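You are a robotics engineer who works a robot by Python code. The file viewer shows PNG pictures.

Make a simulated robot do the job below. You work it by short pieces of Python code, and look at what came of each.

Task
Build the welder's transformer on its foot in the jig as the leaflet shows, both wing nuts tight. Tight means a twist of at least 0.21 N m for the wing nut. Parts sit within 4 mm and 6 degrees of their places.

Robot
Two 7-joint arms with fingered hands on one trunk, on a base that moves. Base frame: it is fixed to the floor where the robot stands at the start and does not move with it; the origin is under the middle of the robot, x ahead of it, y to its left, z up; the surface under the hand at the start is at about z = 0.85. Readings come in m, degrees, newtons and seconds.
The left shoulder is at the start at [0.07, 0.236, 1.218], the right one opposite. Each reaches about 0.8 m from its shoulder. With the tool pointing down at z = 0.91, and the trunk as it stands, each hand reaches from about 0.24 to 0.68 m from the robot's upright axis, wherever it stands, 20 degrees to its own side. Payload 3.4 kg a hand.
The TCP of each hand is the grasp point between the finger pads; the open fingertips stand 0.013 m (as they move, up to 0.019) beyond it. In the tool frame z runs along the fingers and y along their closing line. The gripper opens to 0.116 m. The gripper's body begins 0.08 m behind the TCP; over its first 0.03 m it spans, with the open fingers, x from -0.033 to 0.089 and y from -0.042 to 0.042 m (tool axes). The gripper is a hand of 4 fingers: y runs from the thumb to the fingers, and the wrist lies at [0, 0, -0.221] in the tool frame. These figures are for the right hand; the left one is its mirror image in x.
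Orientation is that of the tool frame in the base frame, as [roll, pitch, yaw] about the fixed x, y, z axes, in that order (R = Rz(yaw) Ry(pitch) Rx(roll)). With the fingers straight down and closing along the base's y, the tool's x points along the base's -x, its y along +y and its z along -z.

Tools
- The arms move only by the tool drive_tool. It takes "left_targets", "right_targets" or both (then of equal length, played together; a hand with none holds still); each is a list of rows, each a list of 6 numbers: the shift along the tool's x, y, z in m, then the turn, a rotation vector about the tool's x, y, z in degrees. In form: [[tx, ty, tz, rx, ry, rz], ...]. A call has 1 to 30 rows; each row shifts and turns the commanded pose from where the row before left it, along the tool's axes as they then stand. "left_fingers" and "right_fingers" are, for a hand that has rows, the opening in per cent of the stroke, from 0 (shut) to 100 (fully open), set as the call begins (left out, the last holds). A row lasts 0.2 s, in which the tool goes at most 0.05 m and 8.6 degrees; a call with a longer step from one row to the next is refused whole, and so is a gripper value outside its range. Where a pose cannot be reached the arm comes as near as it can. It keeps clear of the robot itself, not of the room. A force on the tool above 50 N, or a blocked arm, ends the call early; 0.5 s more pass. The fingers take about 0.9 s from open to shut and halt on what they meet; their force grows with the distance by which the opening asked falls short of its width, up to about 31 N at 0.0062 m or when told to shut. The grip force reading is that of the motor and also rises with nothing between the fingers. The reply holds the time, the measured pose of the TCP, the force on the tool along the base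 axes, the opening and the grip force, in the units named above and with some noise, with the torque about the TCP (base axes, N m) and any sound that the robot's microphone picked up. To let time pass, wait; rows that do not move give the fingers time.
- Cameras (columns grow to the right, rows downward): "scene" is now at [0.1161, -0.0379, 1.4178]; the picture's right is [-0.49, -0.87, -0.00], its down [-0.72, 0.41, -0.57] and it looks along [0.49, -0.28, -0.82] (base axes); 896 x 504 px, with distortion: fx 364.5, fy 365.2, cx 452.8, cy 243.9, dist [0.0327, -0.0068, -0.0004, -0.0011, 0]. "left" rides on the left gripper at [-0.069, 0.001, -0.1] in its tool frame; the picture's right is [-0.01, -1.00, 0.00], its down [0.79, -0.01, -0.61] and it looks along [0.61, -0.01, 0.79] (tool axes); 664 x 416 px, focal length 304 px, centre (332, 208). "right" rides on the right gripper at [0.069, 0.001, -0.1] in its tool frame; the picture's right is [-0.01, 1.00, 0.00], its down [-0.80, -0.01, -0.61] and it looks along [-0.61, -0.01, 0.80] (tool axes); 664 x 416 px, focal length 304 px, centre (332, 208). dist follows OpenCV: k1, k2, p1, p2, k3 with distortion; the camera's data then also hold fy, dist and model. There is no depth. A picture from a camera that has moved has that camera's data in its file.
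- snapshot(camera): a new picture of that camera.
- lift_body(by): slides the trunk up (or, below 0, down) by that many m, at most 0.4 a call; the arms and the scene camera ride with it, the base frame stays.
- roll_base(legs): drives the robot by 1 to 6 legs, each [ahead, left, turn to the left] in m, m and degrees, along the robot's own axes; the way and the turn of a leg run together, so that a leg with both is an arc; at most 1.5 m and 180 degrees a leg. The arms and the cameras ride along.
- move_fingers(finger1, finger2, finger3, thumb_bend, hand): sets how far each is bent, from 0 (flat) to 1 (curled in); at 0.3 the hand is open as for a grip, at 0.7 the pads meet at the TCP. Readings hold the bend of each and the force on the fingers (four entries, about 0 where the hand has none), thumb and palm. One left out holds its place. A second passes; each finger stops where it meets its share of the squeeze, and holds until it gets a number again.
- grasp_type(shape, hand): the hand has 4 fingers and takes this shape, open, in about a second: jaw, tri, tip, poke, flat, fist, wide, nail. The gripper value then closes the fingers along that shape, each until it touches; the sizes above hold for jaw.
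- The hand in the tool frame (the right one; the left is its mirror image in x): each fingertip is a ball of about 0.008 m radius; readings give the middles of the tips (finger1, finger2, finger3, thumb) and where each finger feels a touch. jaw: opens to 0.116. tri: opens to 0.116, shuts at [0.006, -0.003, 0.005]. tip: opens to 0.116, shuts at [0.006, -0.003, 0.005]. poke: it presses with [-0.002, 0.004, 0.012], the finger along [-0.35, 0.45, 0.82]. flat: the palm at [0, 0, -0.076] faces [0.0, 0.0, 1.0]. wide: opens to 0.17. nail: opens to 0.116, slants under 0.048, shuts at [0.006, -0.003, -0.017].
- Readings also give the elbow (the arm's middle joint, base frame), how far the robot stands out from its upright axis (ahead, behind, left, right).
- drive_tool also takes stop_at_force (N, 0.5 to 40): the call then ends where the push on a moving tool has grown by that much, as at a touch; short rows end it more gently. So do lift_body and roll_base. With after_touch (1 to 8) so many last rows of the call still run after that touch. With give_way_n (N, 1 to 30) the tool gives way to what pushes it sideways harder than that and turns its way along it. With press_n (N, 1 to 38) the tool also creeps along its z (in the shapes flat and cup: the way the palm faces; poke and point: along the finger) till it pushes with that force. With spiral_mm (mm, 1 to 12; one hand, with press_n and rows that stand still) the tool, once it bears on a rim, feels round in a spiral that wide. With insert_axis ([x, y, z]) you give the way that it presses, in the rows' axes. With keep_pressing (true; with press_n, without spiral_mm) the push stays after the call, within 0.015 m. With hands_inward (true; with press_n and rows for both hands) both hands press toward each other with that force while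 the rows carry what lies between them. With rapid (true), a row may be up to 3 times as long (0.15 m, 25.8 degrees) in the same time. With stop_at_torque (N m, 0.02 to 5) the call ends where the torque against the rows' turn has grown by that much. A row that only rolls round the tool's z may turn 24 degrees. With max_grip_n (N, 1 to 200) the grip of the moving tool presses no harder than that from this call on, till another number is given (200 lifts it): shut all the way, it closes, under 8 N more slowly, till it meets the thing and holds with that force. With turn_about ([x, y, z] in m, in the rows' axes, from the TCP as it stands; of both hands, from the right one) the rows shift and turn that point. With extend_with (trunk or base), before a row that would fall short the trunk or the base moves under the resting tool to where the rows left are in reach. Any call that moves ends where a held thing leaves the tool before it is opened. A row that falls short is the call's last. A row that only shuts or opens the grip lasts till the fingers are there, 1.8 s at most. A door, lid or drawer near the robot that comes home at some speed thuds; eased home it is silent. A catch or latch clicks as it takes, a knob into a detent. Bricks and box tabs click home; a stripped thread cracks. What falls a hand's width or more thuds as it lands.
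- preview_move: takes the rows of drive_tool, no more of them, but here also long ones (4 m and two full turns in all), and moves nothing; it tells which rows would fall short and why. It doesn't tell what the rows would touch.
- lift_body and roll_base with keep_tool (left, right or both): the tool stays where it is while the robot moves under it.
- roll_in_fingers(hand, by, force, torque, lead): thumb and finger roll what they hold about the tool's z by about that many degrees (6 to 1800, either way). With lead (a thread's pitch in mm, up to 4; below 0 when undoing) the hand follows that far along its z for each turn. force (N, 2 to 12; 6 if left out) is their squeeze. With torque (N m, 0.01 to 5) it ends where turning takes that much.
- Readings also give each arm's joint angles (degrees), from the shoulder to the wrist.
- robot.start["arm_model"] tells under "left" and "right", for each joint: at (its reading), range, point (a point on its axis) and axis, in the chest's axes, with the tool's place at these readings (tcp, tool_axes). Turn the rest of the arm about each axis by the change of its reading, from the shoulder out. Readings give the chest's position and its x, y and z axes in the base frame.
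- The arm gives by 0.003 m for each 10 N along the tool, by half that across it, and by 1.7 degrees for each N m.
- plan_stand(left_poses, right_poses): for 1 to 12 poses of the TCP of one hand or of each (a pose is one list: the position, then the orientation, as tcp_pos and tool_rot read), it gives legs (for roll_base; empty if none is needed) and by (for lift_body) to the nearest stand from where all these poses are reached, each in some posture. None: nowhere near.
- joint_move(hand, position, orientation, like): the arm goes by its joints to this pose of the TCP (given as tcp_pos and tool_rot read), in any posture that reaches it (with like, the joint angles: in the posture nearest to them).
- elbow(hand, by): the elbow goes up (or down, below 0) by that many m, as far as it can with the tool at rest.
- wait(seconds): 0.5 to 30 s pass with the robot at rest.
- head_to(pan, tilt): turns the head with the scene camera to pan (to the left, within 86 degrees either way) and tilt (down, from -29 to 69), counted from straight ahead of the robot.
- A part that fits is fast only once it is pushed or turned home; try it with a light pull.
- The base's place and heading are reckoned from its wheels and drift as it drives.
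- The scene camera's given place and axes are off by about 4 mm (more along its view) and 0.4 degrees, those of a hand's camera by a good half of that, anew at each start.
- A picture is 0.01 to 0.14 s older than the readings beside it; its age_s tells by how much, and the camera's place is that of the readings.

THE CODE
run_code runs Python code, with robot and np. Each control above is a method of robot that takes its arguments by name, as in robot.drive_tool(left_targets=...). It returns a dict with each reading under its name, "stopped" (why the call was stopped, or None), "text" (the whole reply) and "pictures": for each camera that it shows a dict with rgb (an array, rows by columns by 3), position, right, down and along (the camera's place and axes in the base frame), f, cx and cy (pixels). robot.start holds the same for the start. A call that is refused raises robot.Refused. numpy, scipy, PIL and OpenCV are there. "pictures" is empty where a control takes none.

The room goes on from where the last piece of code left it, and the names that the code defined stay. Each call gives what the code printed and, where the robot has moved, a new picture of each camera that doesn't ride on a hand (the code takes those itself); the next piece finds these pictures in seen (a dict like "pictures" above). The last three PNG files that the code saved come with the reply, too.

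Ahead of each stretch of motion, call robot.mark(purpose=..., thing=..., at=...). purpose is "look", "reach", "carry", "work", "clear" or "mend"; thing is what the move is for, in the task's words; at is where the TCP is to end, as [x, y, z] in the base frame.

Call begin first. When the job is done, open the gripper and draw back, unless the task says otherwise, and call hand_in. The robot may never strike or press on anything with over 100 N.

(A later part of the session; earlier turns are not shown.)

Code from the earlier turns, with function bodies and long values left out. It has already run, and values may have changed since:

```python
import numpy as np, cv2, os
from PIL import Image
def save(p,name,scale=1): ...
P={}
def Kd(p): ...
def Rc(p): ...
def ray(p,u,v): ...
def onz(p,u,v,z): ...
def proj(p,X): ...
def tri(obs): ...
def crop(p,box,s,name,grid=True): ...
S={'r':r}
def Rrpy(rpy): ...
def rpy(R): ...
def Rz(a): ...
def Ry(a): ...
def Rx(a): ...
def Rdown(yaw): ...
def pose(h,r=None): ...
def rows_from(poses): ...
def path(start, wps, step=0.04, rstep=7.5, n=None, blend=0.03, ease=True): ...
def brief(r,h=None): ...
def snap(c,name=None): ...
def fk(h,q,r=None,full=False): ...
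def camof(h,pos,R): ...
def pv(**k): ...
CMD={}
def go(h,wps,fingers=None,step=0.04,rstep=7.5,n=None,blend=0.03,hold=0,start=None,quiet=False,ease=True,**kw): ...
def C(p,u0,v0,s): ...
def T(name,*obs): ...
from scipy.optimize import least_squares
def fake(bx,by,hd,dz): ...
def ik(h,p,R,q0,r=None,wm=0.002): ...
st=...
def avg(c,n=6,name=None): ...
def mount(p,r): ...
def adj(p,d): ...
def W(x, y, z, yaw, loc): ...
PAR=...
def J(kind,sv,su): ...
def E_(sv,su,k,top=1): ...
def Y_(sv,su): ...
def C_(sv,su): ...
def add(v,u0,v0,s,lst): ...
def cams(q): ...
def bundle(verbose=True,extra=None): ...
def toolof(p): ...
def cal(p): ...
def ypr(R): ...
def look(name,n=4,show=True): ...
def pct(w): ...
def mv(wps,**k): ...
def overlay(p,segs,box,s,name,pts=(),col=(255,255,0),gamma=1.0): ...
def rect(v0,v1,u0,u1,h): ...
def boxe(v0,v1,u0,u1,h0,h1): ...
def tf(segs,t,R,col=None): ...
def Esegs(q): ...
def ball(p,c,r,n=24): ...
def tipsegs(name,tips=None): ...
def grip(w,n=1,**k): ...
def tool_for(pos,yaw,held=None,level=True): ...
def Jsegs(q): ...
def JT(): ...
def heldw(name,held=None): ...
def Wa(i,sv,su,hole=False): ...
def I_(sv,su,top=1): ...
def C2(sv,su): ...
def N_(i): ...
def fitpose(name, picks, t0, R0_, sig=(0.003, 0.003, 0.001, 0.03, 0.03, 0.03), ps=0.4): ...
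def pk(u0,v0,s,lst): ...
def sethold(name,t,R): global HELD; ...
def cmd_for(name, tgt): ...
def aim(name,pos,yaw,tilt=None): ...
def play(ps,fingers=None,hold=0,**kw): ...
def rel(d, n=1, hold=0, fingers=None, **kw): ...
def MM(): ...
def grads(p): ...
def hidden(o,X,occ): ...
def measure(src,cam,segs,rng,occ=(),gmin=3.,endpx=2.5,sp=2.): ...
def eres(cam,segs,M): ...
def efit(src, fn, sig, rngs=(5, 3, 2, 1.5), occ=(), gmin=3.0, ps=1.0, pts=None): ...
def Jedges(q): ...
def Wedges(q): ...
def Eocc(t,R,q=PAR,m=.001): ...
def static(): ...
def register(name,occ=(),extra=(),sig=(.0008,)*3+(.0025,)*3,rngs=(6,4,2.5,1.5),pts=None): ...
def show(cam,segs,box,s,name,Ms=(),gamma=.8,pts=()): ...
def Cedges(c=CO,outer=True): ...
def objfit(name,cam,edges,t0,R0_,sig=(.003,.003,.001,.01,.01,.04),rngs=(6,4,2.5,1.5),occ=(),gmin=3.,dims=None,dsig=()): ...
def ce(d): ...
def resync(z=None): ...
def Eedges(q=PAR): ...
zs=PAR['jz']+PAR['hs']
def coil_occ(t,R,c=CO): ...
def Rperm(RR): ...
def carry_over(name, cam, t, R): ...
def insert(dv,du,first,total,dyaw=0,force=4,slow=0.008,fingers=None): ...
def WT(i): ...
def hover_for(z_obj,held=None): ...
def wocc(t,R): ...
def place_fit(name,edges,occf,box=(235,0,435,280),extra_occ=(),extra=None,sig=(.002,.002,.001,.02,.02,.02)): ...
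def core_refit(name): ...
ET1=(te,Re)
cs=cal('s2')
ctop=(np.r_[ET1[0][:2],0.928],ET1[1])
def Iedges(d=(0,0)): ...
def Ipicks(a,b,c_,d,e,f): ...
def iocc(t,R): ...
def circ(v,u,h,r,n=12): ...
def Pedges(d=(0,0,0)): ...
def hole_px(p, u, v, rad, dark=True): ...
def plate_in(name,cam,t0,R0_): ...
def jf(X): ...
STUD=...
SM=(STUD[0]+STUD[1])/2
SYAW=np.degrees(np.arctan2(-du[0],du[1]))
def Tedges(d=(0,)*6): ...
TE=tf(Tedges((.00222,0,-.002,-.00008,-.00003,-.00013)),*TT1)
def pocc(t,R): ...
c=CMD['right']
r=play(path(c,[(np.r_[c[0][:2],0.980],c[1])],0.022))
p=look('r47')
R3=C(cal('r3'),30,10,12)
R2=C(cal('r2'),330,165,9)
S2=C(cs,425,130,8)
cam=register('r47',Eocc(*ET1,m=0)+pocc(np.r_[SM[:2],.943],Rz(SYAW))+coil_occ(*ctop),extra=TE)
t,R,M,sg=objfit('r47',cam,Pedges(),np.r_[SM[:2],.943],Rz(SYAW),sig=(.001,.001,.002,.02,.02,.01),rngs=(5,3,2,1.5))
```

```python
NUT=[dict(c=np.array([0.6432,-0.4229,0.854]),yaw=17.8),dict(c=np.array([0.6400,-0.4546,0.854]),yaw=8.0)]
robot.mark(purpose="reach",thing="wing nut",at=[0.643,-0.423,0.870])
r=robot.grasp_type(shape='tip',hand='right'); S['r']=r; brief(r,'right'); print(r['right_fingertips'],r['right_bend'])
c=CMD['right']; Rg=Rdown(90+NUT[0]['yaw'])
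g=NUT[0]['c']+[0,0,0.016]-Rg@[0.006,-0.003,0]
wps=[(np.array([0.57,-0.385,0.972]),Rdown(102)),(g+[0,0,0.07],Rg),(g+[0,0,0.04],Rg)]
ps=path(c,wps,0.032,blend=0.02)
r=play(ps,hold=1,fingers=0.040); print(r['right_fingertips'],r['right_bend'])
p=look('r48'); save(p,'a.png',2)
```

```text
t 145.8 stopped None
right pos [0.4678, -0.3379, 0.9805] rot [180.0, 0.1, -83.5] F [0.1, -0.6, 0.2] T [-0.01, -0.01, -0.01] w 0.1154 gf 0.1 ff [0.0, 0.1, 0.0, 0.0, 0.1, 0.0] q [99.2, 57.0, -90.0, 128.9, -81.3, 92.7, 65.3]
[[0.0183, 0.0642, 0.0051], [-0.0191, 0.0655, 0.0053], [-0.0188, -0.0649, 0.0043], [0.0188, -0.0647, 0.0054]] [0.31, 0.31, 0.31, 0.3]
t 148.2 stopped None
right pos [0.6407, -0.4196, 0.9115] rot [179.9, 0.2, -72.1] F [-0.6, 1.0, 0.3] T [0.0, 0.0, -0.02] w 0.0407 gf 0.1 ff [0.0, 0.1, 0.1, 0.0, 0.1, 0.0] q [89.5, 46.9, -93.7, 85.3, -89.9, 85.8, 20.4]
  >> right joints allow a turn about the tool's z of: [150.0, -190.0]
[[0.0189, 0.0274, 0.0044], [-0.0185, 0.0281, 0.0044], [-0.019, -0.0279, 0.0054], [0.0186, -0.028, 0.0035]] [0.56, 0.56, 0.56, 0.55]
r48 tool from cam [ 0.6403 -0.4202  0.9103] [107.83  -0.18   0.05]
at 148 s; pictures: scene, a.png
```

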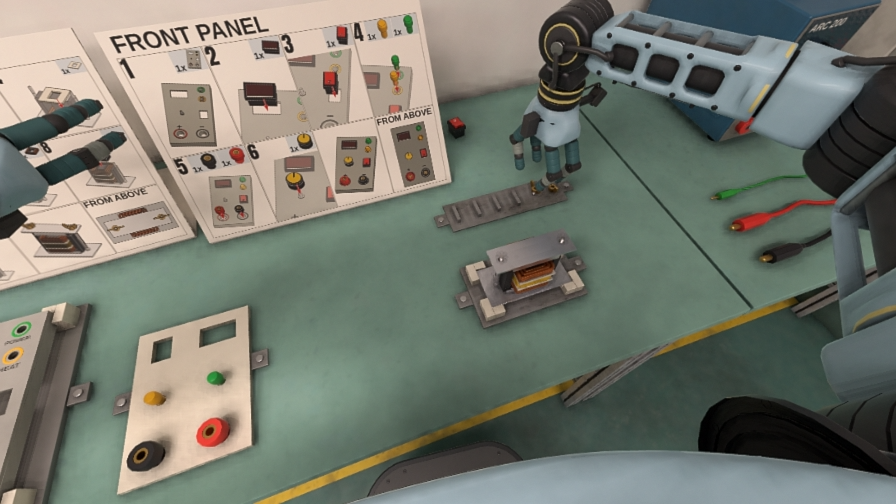

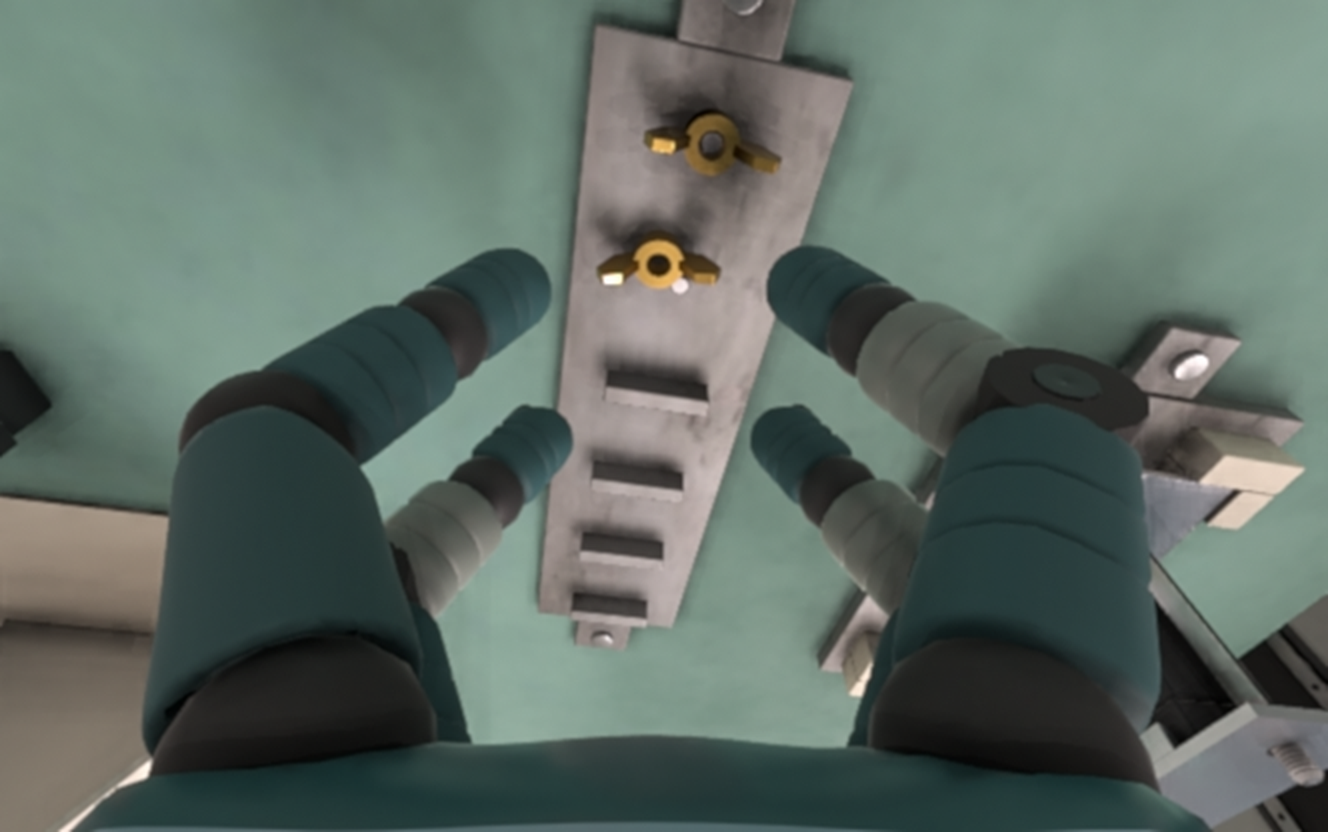

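```python
import inspect
print(NUT, STUD, zs, CMD['right'])
print(S['r']['text'])
crop(P['r48'],(270,30,430,190),5,'a.png')
save(P['r48'],'b.png',2)
```

```text
[{'c': array([ 0.6432, -0.4229,  0.854 ]), 'yaw': 17.8}, {'c': array([ 0.64  , -0.4546,  0.854 ]), 'yaw': 8.0}] [array([ 0.4742, -0.3861,  0.9502]), array([ 0.4636, -0.2962,  0.9502])] 0.9502468838390105 (array([ 0.6385, -0.4181,  0.91  ]), array([[ 0.3057, -0.9521,  0.    ],
       [-0.9521, -0.3057,  0.    ],
       [ 0.    ,  0.    , -1.    ]]))
t: 148.2
left_tcp_pos: [0.6357, 0.1924, 1.0875]
left_tool_rot: [-179.5, 72.8, -172.9]
left_wrist_force: [-0.2, -0.4, 0.0]
left_wrist_torque: [-0.01, 0.0, 0.0]
left_grip_width: 0.116
left_grip_force: 0.0
left_shape: jaw
left_bend: [0.3, 0.3, 0.3, 0.3]
left_finger forces: [0.1, 0.1, 0.0, 0.0, 0.0, 0.0]
left_fingertips: [[-0.0195, 0.0656, 0.0048], [0.0185, 0.0669, 0.0056], [0.0193, -0.0666, 0.0054], [-0.0184, -0.0664, 0.005]]
left_joint angles: [91.3, 96.9, -92.1, 137.2, -158.4, 49.4, -14.5]
left_elbow: [0.1752, 0.3422, 1.1555]
right_tcp_pos: [0.6407, -0.4196, 0.9115]
right_tool_rot: [179.9, 0.2, -72.1]
right_wrist_force: [-0.6, 1.0, 0.3]
right_wrist_torque: [0.0, 0.0, -0.02]
right_grip_width: 0.0407
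right_grip_force: 0.1
right_shape: tip
right_bend: [0.56, 0.56, 0.56, 0.55]
right_finger forces: [0.0, 0.1, 0.1, 0.0, 0.1, 0.0]
right_fingertips: [[0.0189, 0.0274, 0.0044], [-0.0185, 0.0281, 0.0044], [-0.019, -0.0279, 0.0054], [0.0186, -0.028, 0.0035]]
right_joint angles: [89.5, 46.9, -93.7, 85.3, -89.9, 85.8, 20.4]
right_elbow: [0.382, -0.5869, 1.1559]
right joints allow a turn about the tool's z of: [150.0, -190.0]
trunk travel left (down, up): [-0.662, 0.278]
robot x, y, heading: [0.1043, -0.1698, -0.3]
stands out: [0.604, 0.263, 0.576, 0.482]
chest position: [0.1085, -0.1676, 1.1579]
chest axes: [[1.0, -0.0046, -0.0023], [0.0046, 1.0, -0.0004], [0.0023, 0.0004, 1.0]]
head pan, tilt: [-12.0, 55.9]
at 148 s; pictures: a.png, b.png
```

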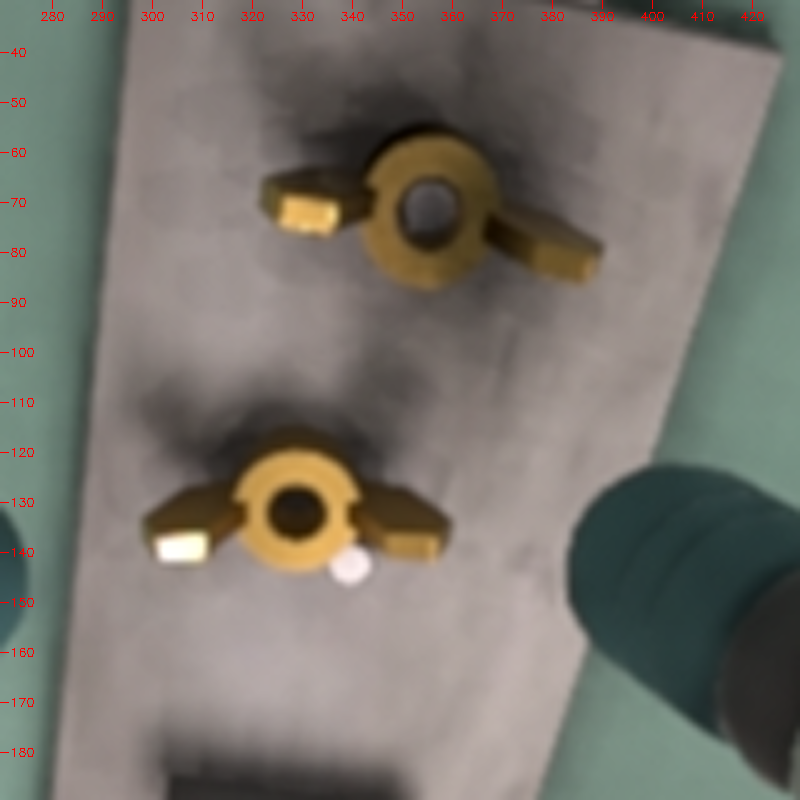

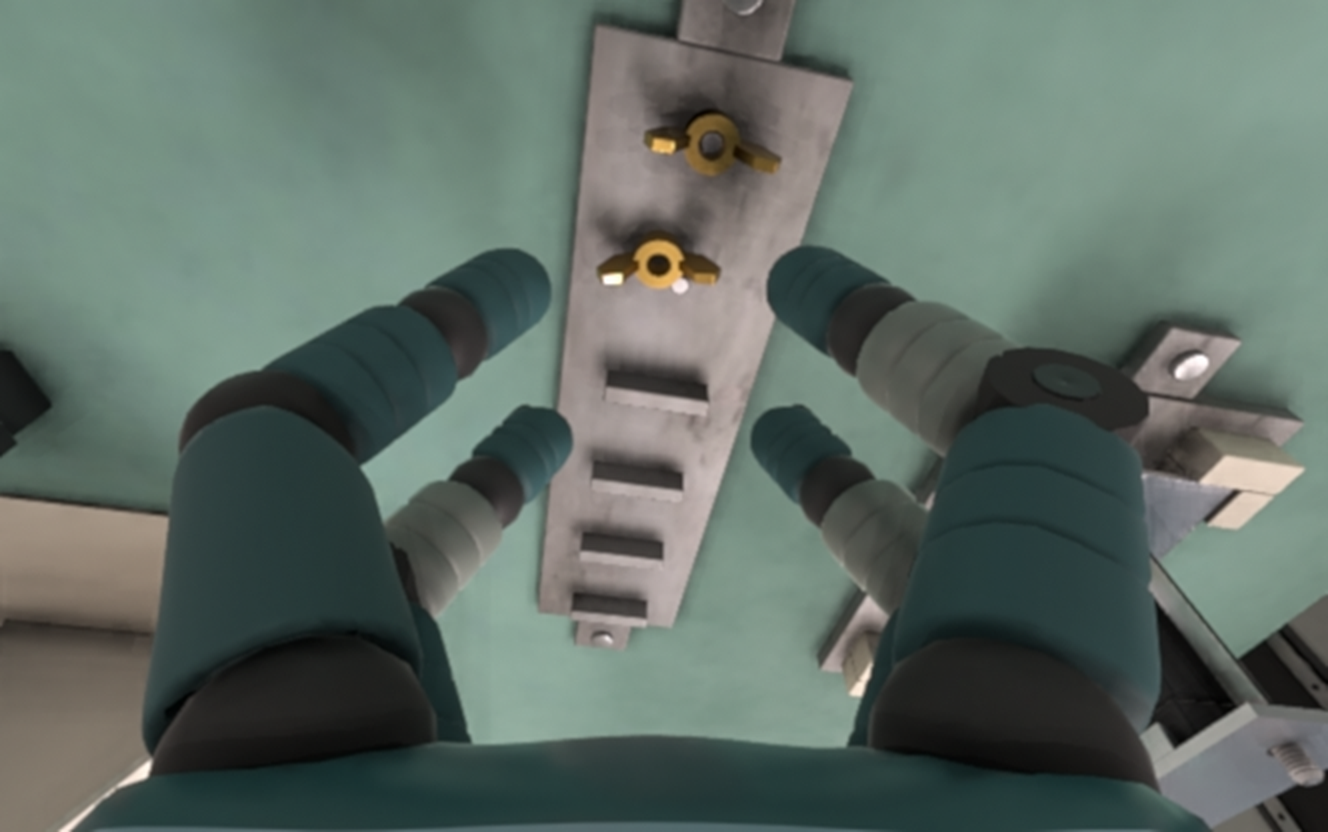

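```python
rows=[]
for k,p in P.items():
    if not k.startswith('r'): continue
    try: c=cal(k)
    except Exception as e: continue
    for i in (0,1):
        X=NUT[i]['c']+[0,0,.007]; d=X-np.array(c['position']); 
        if d@np.array(c['along'])<0.02: continue
        u,v=proj(c,[X])[0]
        if 15<u<650 and 15<v<400:
            el=np.degrees(np.arcsin(-d[2]/np.linalg.norm(d))); az=np.degrees(np.arctan2(d[1],d[0]))
            rows.append((k,i,round(u),round(v),round(np.linalg.norm(d),3),round(el),round(az)))
print(rows)
```

```text
[('right0', 0, 323, 262, np.float64(0.564), 42, -3), ('right0', 1, 305, 261, np.float64(0.563), 42, -7), ('r2', 0, 434, 244, np.float64(0.47), 43, 25), ('r2', 1, 413, 242, np.float64(0.459), 44, 20), ('r3', 0, 87, 79, np.float64(0.321), 51, 13), ('r3', 1, 65, 32, np.float64(0.316), 52, 4), ('r32', 0, 458, 293, np.float64(0.228), 34, 116), ('r32', 1, 476, 261, np.float64(0.206), 38, 122), ('r33', 0, 458, 332, np.float64(0.214), 28, 115), ('r33', 1, 480, 301, np.float64(0.191), 32, 120), ('r37', 0, 150, 203, np.float64(0.183), 43, 63), ('r37', 1, 155, 153, np.float64(0.163), 50, 57), ('r38', 0, 119, 227, np.float64(0.165), 38, 61), ('r38', 1, 120, 170, np.float64(0.144), 45, 54), ('r48', 0, 327, 133, np.float64(0.163), 66, 105), ('r48', 1, 354, 73, np.float64(0.154), 76, 123)]
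at 148 s; pictures: none, as the robot has not moved
```

```python
def tile(items,hw=40,s=8,name='a.png',cols=3):
    ims=[]
    for k,u,v in items:
        im=overlay(cal(k),[],(u-hw,v-hw,u+hw,v+hw),s,None,gamma=.8); cv2.putText(im,k,(10,im.shape[0]-10),0,.8,(255,255,255),2); ims.append(im)
    while len(ims)%cols: ims.append(np.zeros_like(ims[0]))
    Image.fromarray(np.vstack([np.hstack(ims[i:i+cols]) for i in range(0,len(ims),cols)])).save(name)
tile([('r33',458,332),('r33',480,301),('r32',458,293),('r38',119,227),('r38',120,170),('r37',150,203)],hw=42,s=6)
tile([('r48',329,133),('r48',355,73)],hw=40,s=10,name='b.png',cols=2)
```

```text
at 148 s; pictures: a.png, b.png
```

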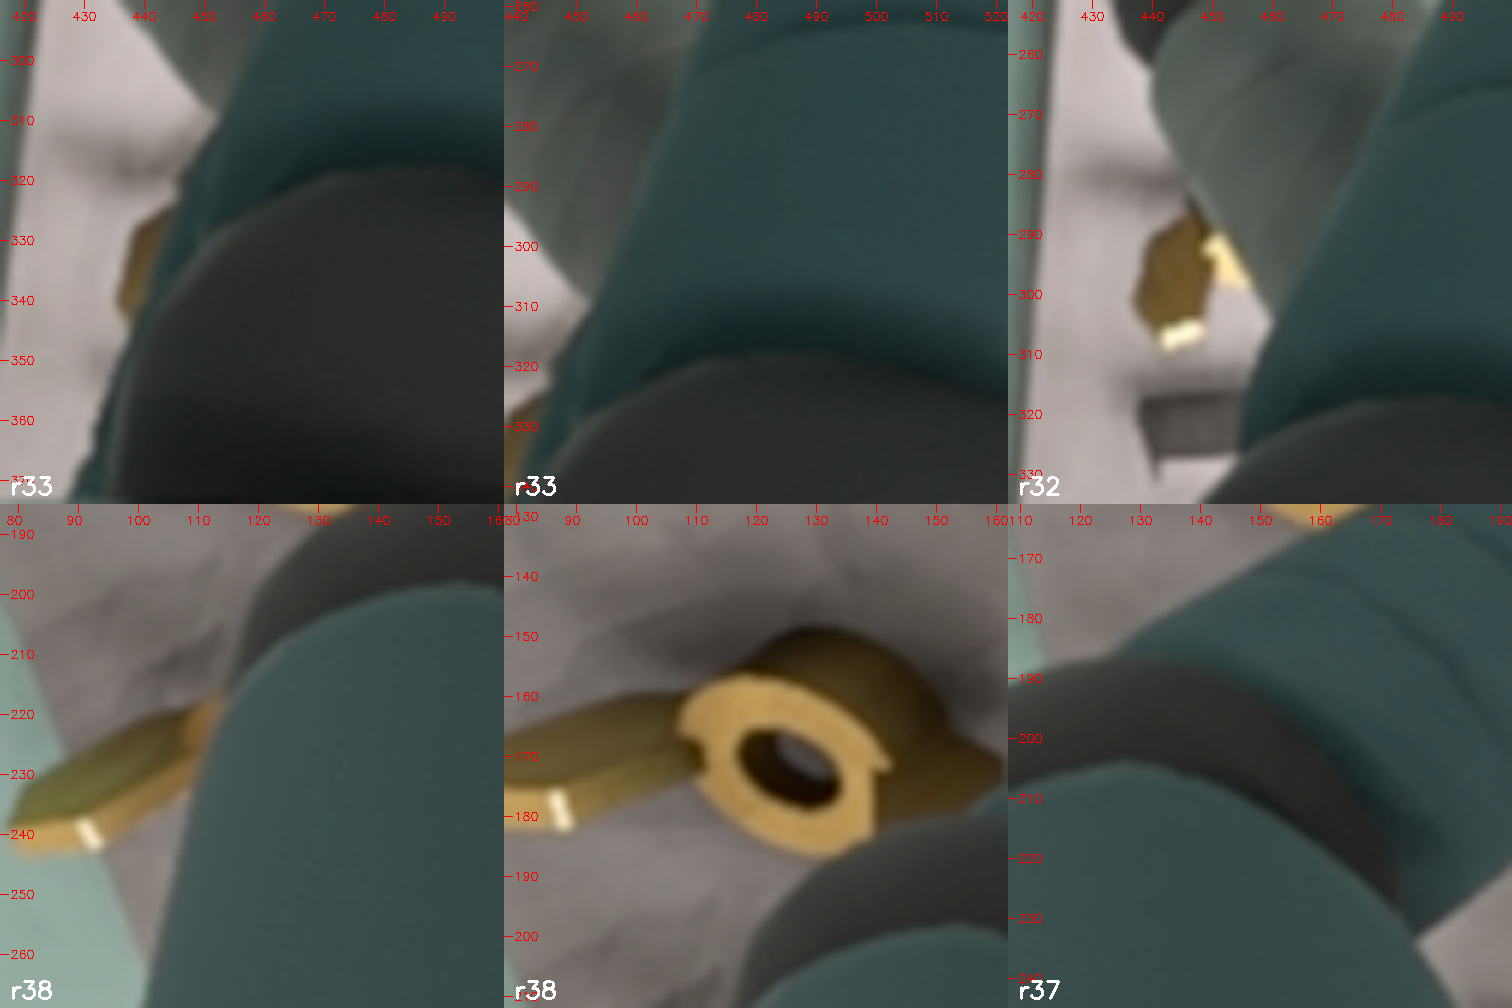

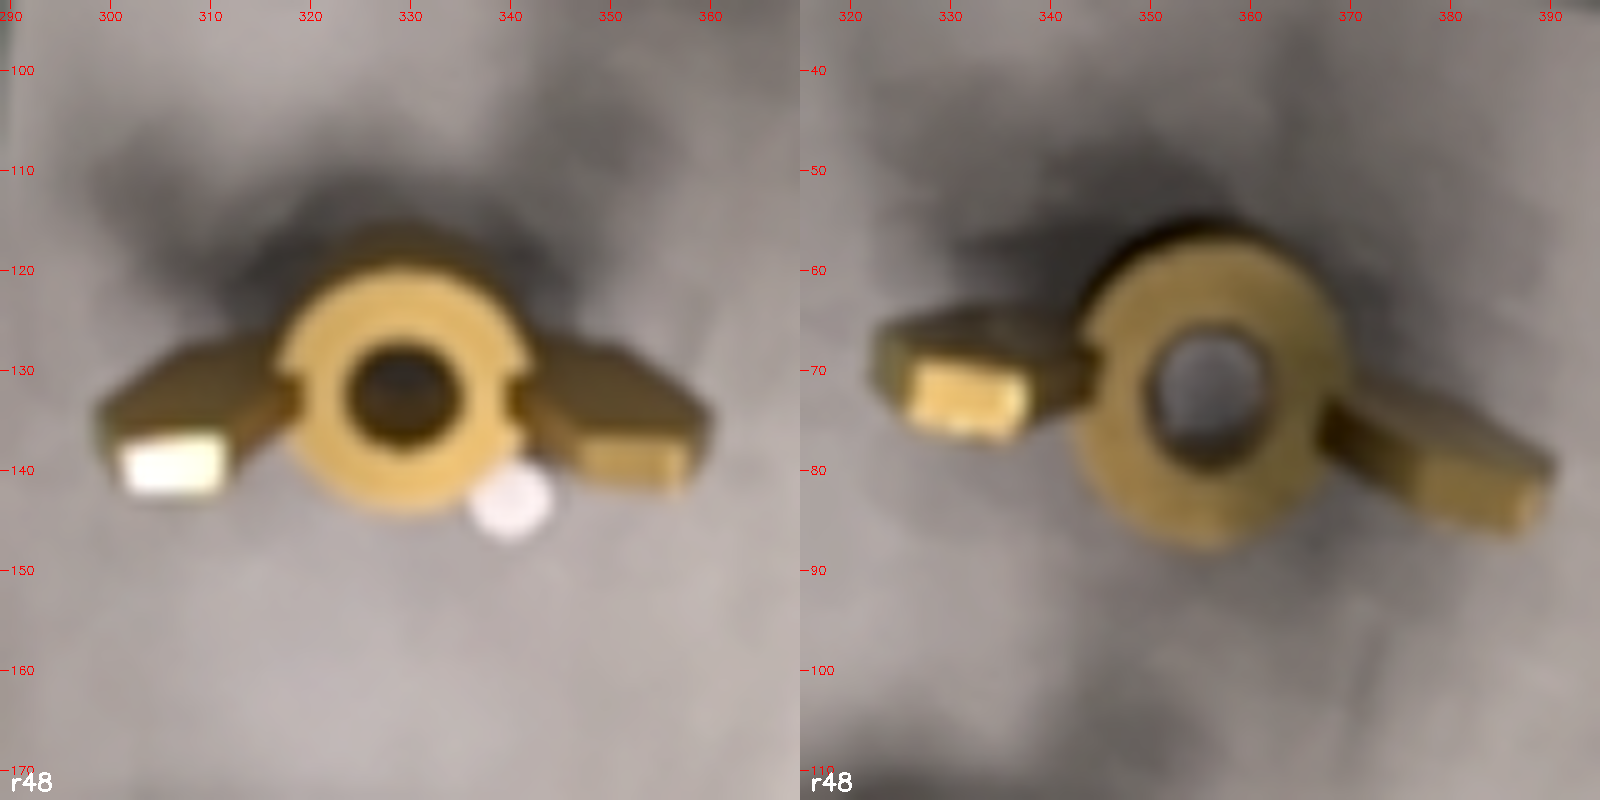

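```python
def nutE(d=np.zeros(14),back=True):
    rh,hh,rho,th=.0065+d[0],.006+d[1],.0029,.0016+d[2]
    W=[(.0062,.0005+d[3]),(.0110+d[4],.003+d[5]),(.0150+d[6],.010+d[7]),(.0135+d[8],.014+d[9]),(.0087+d[10],.014+d[11]),(.0052+d[12],hh)]
    E=circ(0,0,hh,rh,16)+circ(0,0,hh,rho,8)
    for s in(1,-1):
        for y in(th,-th):
            for i,(a,b) in enumerate(zip(W[:-1],W[1:])):
                E.append(((s*a[0],y,a[1]),(s*b[0],y,b[1])))
        for a in W[2:5]: E.append(((s*a[0],th,a[1]),(s*a[0],-th,a[1])))
    return E,W,(rh,hh,th)
# hand-picked corners: (picture, nut, wing side, vertex, face side, u, v); local x along the wings, face -1 = toward -y (camera side)
pk=[('r48',0,1,0,-1,316.5,126.3),('r48',0,1,1,-1,307.5,127.7),('r48',0,1,2,-1,298.6,133.8),('r48',0,1,3,-1,301.5,136.8),('r48',0,1,4,-1,311.2,136.4),('r48',0,1,3,1,301.8,142.2),('r48',0,1,4,1,311.2,141.9),
('r48',0,-1,0,-1,342.5,126.3),('r48',0,-1,1,-1,351,127.5),('r48',0,-1,2,-1,360.4,134),('r48',0,-1,3,-1,357.7,137.2),('r48',0,-1,4,-1,347.5,136.9),('r48',0,-1,3,1,357.5,142.4),('r48',0,-1,4,1,347.3,142.1),
('r48',1,1,2,-1,322.2,65.7),('r48',1,1,2,1,322.0,72.2),('r48',1,1,3,-1,326.6,68.7),('r48',1,1,4,-1,337.6,70.3),('r48',1,1,3,1,325.8,75.6),('r48',1,1,4,1,336.8,77),
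('r48',1,-1,2,-1,390.7,79.2),('r48',1,-1,3,-1,388.8,80.8),('r48',1,-1,3,1,387.6,87),('r48',1,-1,4,-1,377.3,78.5),('r48',1,-1,4,1,376,84.7),('r48',1,-1,1,-1,379,72.6),
('r32',0,1,1,-1,439.5,289.3),('r32',0,1,2,-1,436.7,301.2),('r32',0,1,3,-1,441.3,306),('r32',0,1,4,-1,448,304.2),('r32',0,1,0,-1,445.8,285.6)]
def model(x):
    out=[];E,W,(rh,hh,th)=nutE(x[6:20])
    def T(i): return NUT[i]['c']+[x[3*i],x[3*i+1],0],Rz(NUT[i]['yaw']+x[3*i+2]*1000)
    for k,i,s,j,f,u,v in pk:
        t,R=T(i);X=t+R@[s*W[j][0],f*th,W[j][1]]
        if k=='r32': X=X+np.r_[x[20],0,x[21]]
        out+=list(proj(cal(k),[X])[0]-[u,v])
    for i,(u,v),w,vb in((0,(329.4,132.6),25.4,115.2),(1,(356,72.6),27,54.6)):
        t,R=T(i);c=cal('r48');out+=list(2*(proj(c,[t+[0,0,hh]])[0]-[u,v]))
        ring=proj(c,[t+[rh*np.cos(a),rh*np.sin(a),hh] for a in np.linspace(0,6.283,90)]);out.append(np.ptp(ring[:,0])-w)
        ring=proj(c,[t+[rh*np.cos(a),rh*np.sin(a),0] for a in np.linspace(0,6.283,90)]);out.append(ring[:,1].min()-vb)
    return np.r_[out,x/.01]
s_=least_squares(model,np.zeros(22),x_scale=1e-3,loss='soft_l1');x=s_.x
E,W,dm=nutE(x[6:20]);print((np.array(W)*1000).round(1),(np.array(dm)*1000).round(2),(x[:6]*1000).round(2),(x[20:]*1000).round(2));print(s_.fun[:-22].round(1))
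ND=x[6:20].copy();NE=E
N48=[(NUT[i]['c']+[x[3*i],x[3*i+1],0],NUT[i]['yaw']+x[3*i+2]*1000) for i in(0,1)];print(N48)
sg=sum([tf(NE,t,Rz(y)) for t,y in N48],[])
show(cal('r48'),sg,(285,45,405,155),9,'a.png')
show(cal('r38'),sg,(60,135,180,255),8,'b.png')
print(toolof(P['r48'])[0],P['r48']['tcp'])
```

```text
[[ 6.2  2. ]
 [11.3  3.9]
 [15.5 12.2]
 [13.8 16.2]
 [ 8.9 15.7]
 [ 5.2  7.3]] [6.34 7.31 1.34] [-0.98 -0.54 -0.69 -0.9  -0.26 -0.98] [ 0.72 -1.01]
[ 1.4 -0.4  0.6 -0.4 -0.1  0.1 -0.2  0.5  0.1  0.4 -0.2  0.1  0.3 -0.
 -1.2 -0.3  0.  -0.1 -0.1  0.1 -0.2  0.3 -0.   0.1 -0.3  0.1 -0.  -0.1
  0.6  0.  -0.2 -0.  -0.1  0.   0.1  0.3 -0.3 -0.4 -0.3  0.   0.3 -0.1
 -0.2 -0.  -0.7  0.   0.4 -0.1  0.1 -0.1  0.5 -0.1  0.   0.3 -0.2 -0.
 -0.5 -0.1  0.2 -0.4  0.5  0.3  0.2 -0.3 -0.9  0.1 -0.1  0.4  0.6 -0.3]
[(array([ 0.6422, -0.4234,  0.854 ]), np.float64(17.105484324166902)), (array([ 0.6391, -0.4549,  0.854 ]), np.float64(7.024774683506831))]
Traceback (most recent call last):
  File "code87", line 36, in <module>
    print(toolof(P['r48'])[0],P['r48']['tcp'])
                              ~~~~~~~~^^^^^^^
KeyError: 'tcp'
at 148 s; pictures: a.png, b.png
```

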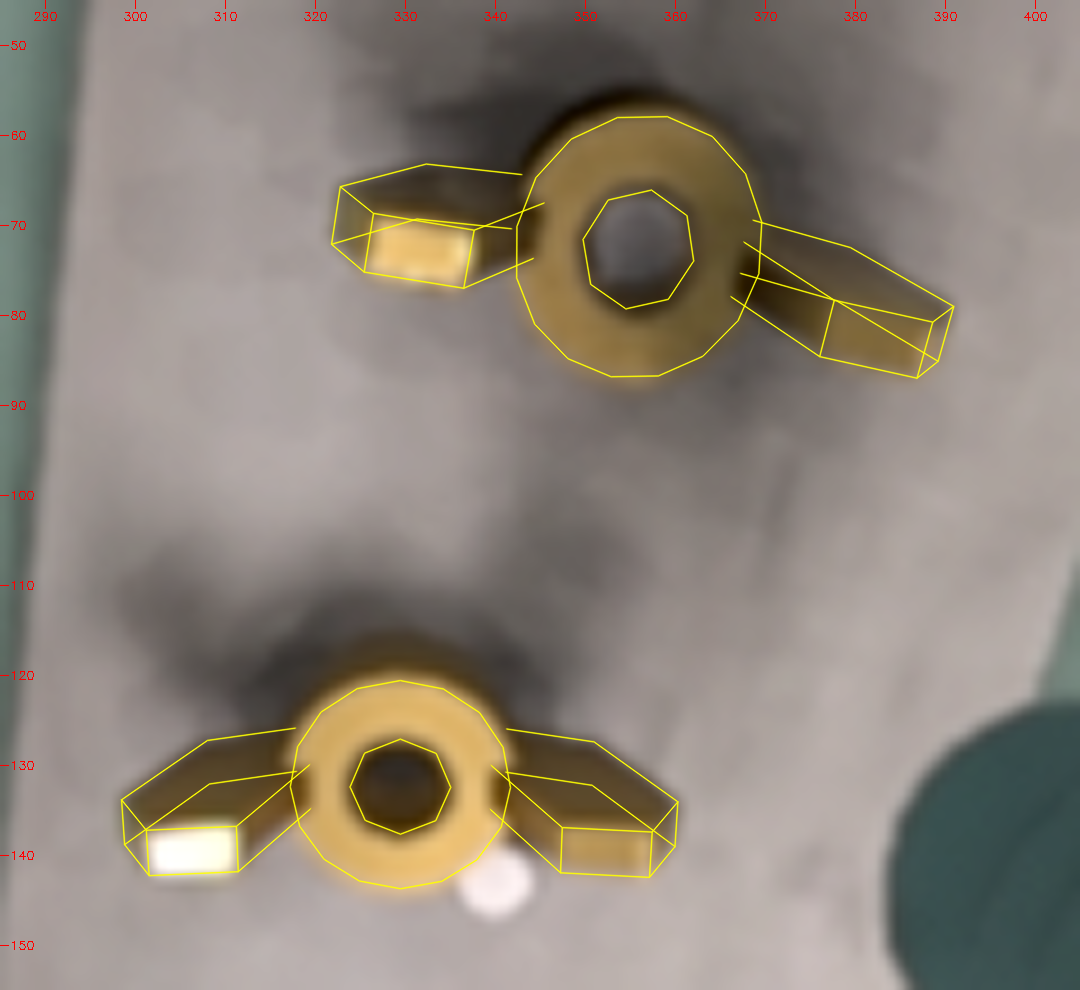

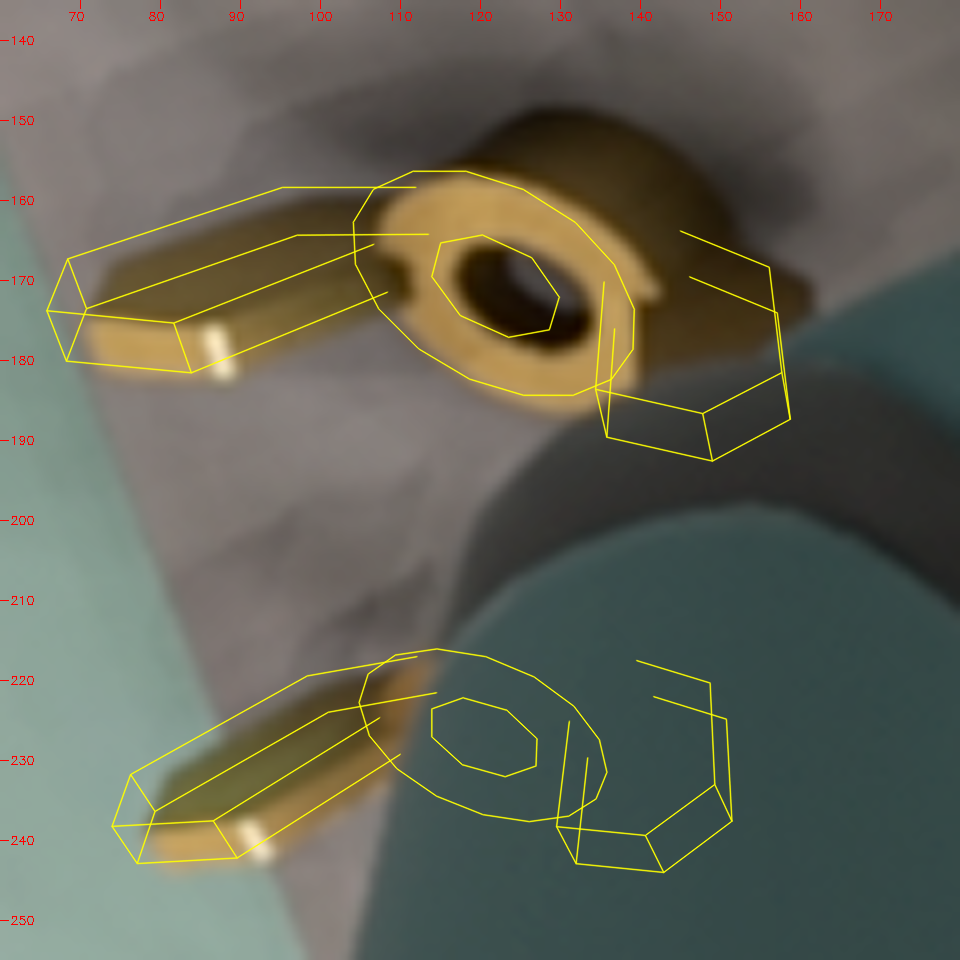

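```python
p=look('r49',8); print(p['tcp'].round(4),ypr(p['R']),p['tips'].round(4),p['sd'].round(4))
cam=register('r49',extra=TE)
t,R=toolof(p)
print('tool by registration',(t+np.array(cam['position'])-np.array(cal('r49')['position'])).round(4))
show(cal('r49'),tipsegs('r49',p['tips'])+sum([tf(NE,t_,Rz(y)) for t_,y in N48],[]),(220,40,440,260),5,'a.png')
st=CMD['right'];tg=(np.r_[N48[0][0][:2],.884],Rdown(197.1))
ps=path(st,[(tg[0]+[0,0,.012],Rdown(185)),tg],step=.01,rstep=8.2,blend=.005)
print(len(ps),pv(right_targets=rows_from(ps)))
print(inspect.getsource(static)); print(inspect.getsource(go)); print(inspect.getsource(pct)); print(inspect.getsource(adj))
```

```text
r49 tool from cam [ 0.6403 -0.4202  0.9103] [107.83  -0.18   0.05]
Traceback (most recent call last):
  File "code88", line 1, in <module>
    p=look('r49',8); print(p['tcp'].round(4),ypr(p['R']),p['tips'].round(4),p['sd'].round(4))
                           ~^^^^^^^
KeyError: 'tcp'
at 148 s; pictures: none, as the robot has not moved
```

```python
p=P['r49']; tp0=np.array(S['r']['right_fingertips'])
cam=register('r49',extra=TE)
t,R=toolof(p)
print('tool by registration',(t+np.array(cam['position'])-np.array(cal('r49')['position'])).round(4), toolof(P['r48'])[0].round(4))
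show(cal('r49'),tipsegs('r49',tp0)+sum([tf(NE,t_,Rz(y)) for t_,y in N48],[]),(220,40,440,260),5,'a.png')
st=CMD['right'];tg=(np.r_[N48[0][0][:2],.884],Rdown(197.1))
ps=path(st,[(tg[0]+[0,0,.012],Rdown(185)),tg],step=.01,rstep=8.2,blend=.005)
print(len(ps),pv(right_targets=rows_from(ps)))
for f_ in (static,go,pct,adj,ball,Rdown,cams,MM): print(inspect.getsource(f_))
print(PAR[:12])
```

```text
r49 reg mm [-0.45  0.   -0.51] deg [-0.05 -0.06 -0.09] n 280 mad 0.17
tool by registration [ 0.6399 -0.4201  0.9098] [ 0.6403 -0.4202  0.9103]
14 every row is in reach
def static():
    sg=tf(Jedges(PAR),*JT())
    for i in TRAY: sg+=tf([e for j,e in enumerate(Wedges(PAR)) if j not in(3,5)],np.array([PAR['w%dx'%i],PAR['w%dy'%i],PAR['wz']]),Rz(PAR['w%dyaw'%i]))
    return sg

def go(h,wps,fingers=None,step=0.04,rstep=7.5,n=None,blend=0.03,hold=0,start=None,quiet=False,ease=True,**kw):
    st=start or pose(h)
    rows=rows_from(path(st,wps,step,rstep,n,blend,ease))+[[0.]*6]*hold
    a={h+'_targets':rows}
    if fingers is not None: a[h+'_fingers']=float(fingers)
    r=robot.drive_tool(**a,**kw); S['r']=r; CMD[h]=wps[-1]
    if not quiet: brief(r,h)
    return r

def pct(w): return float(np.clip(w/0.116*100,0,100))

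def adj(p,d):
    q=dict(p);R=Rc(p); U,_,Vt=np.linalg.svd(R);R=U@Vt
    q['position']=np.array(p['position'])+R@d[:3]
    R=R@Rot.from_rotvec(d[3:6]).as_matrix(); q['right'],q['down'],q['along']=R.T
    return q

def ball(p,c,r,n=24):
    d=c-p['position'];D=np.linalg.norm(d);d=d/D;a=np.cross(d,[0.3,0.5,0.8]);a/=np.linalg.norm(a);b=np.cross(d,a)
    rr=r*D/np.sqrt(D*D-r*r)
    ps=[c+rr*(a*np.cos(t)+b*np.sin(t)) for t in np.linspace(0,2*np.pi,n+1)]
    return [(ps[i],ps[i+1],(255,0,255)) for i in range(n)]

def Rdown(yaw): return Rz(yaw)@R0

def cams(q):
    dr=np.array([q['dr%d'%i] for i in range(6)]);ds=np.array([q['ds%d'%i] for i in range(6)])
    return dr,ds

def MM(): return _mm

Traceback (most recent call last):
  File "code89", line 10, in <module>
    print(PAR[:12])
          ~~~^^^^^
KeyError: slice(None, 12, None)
at 148 s; pictures: scene, a.png
```

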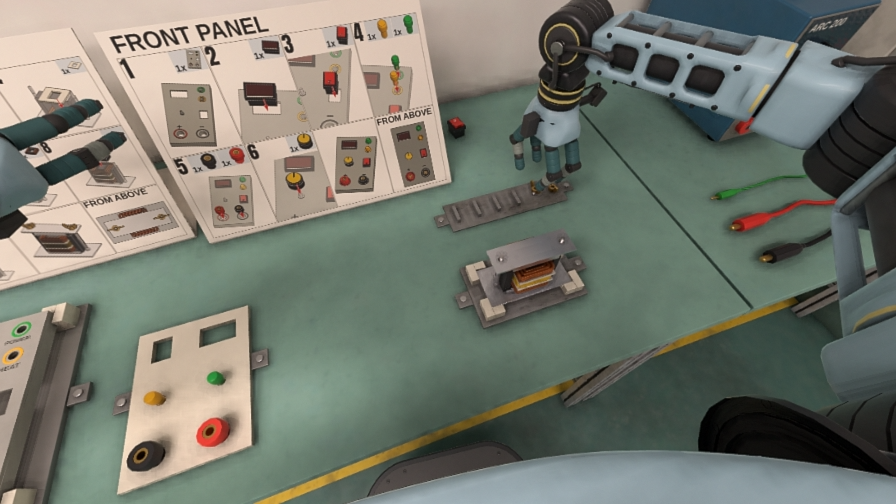

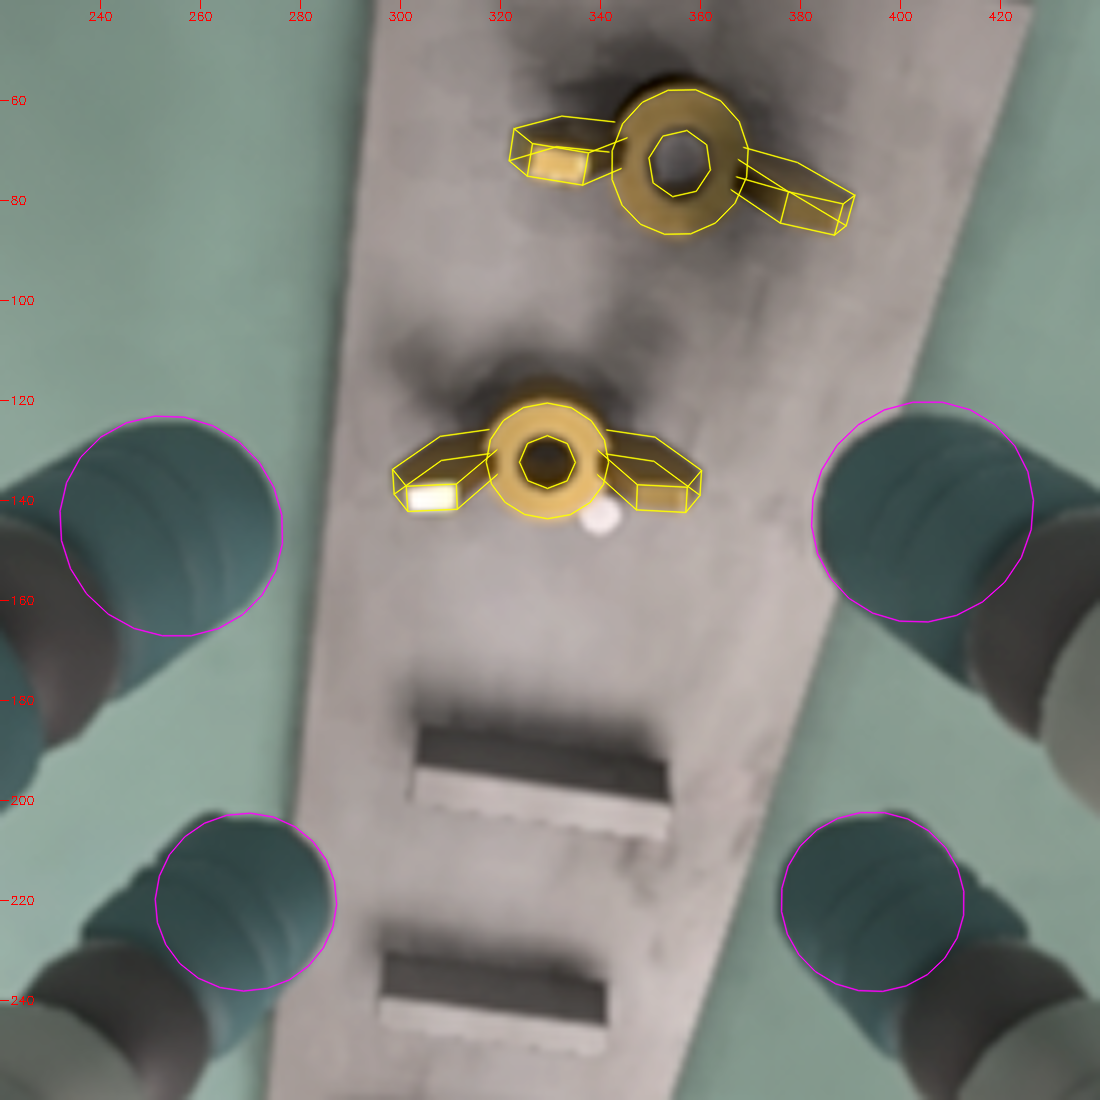

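```python
off=toolof(P['r49'])[0]-CMD['right'][0]
c=N48[0][0]-off*[1,1,0]
tg=(np.r_[c[:2],.880],Rdown(197.1))
robot.mark(purpose='reach',thing='wing nut',at=[float(N48[0][0][0]),float(N48[0][0][1]),.8705])
ps=path(CMD['right'],[(np.r_[c[:2],.890],Rdown(197.1)),tg],step=.008,rstep=8.2,blend=.003)
r=play(ps,fingers=.012,hold=1)
print(r['right_fingertips'],r['right_bend'])
p=look('r50',6)
show(cal('r50'),tipsegs('r50')+sum([tf(NE,t_,Rz(y)) for t_,y in N48],[]),(250,90,410,260),6,'a.png')
crop(p,(250,90,410,260),6,'b.png'); save(p,'c.png',2)
```

```text
t 151.3 stopped None
right pos [0.6414, -0.4219, 0.8802] rot [-180.0, 0.1, 17.1] F [-0.8, -1.0, -0.6] T [0.02, -0.04, 0.01] w 0.0117 gf 0.2 ff [0.0, 0.1, 0.0, 0.0, 0.0, 0.1] q [88.0, 46.2, -96.1, 83.9, -90.6, 82.3, -69.5]
  >> right joints allow a turn about the tool's z of: [240.0, -100.0]
[[0.0188, 0.014, 0.0034], [-0.0189, 0.0134, 0.004], [-0.0187, -0.0142, 0.0054], [0.0193, -0.0138, 0.0048]] [0.66, 0.66, 0.66, 0.66]
r50 tool from cam [ 0.6425 -0.4216  0.8792] [-162.82   -0.17    0.06]
at 151 s; pictures: scene, a.png, b.png, c.png
```

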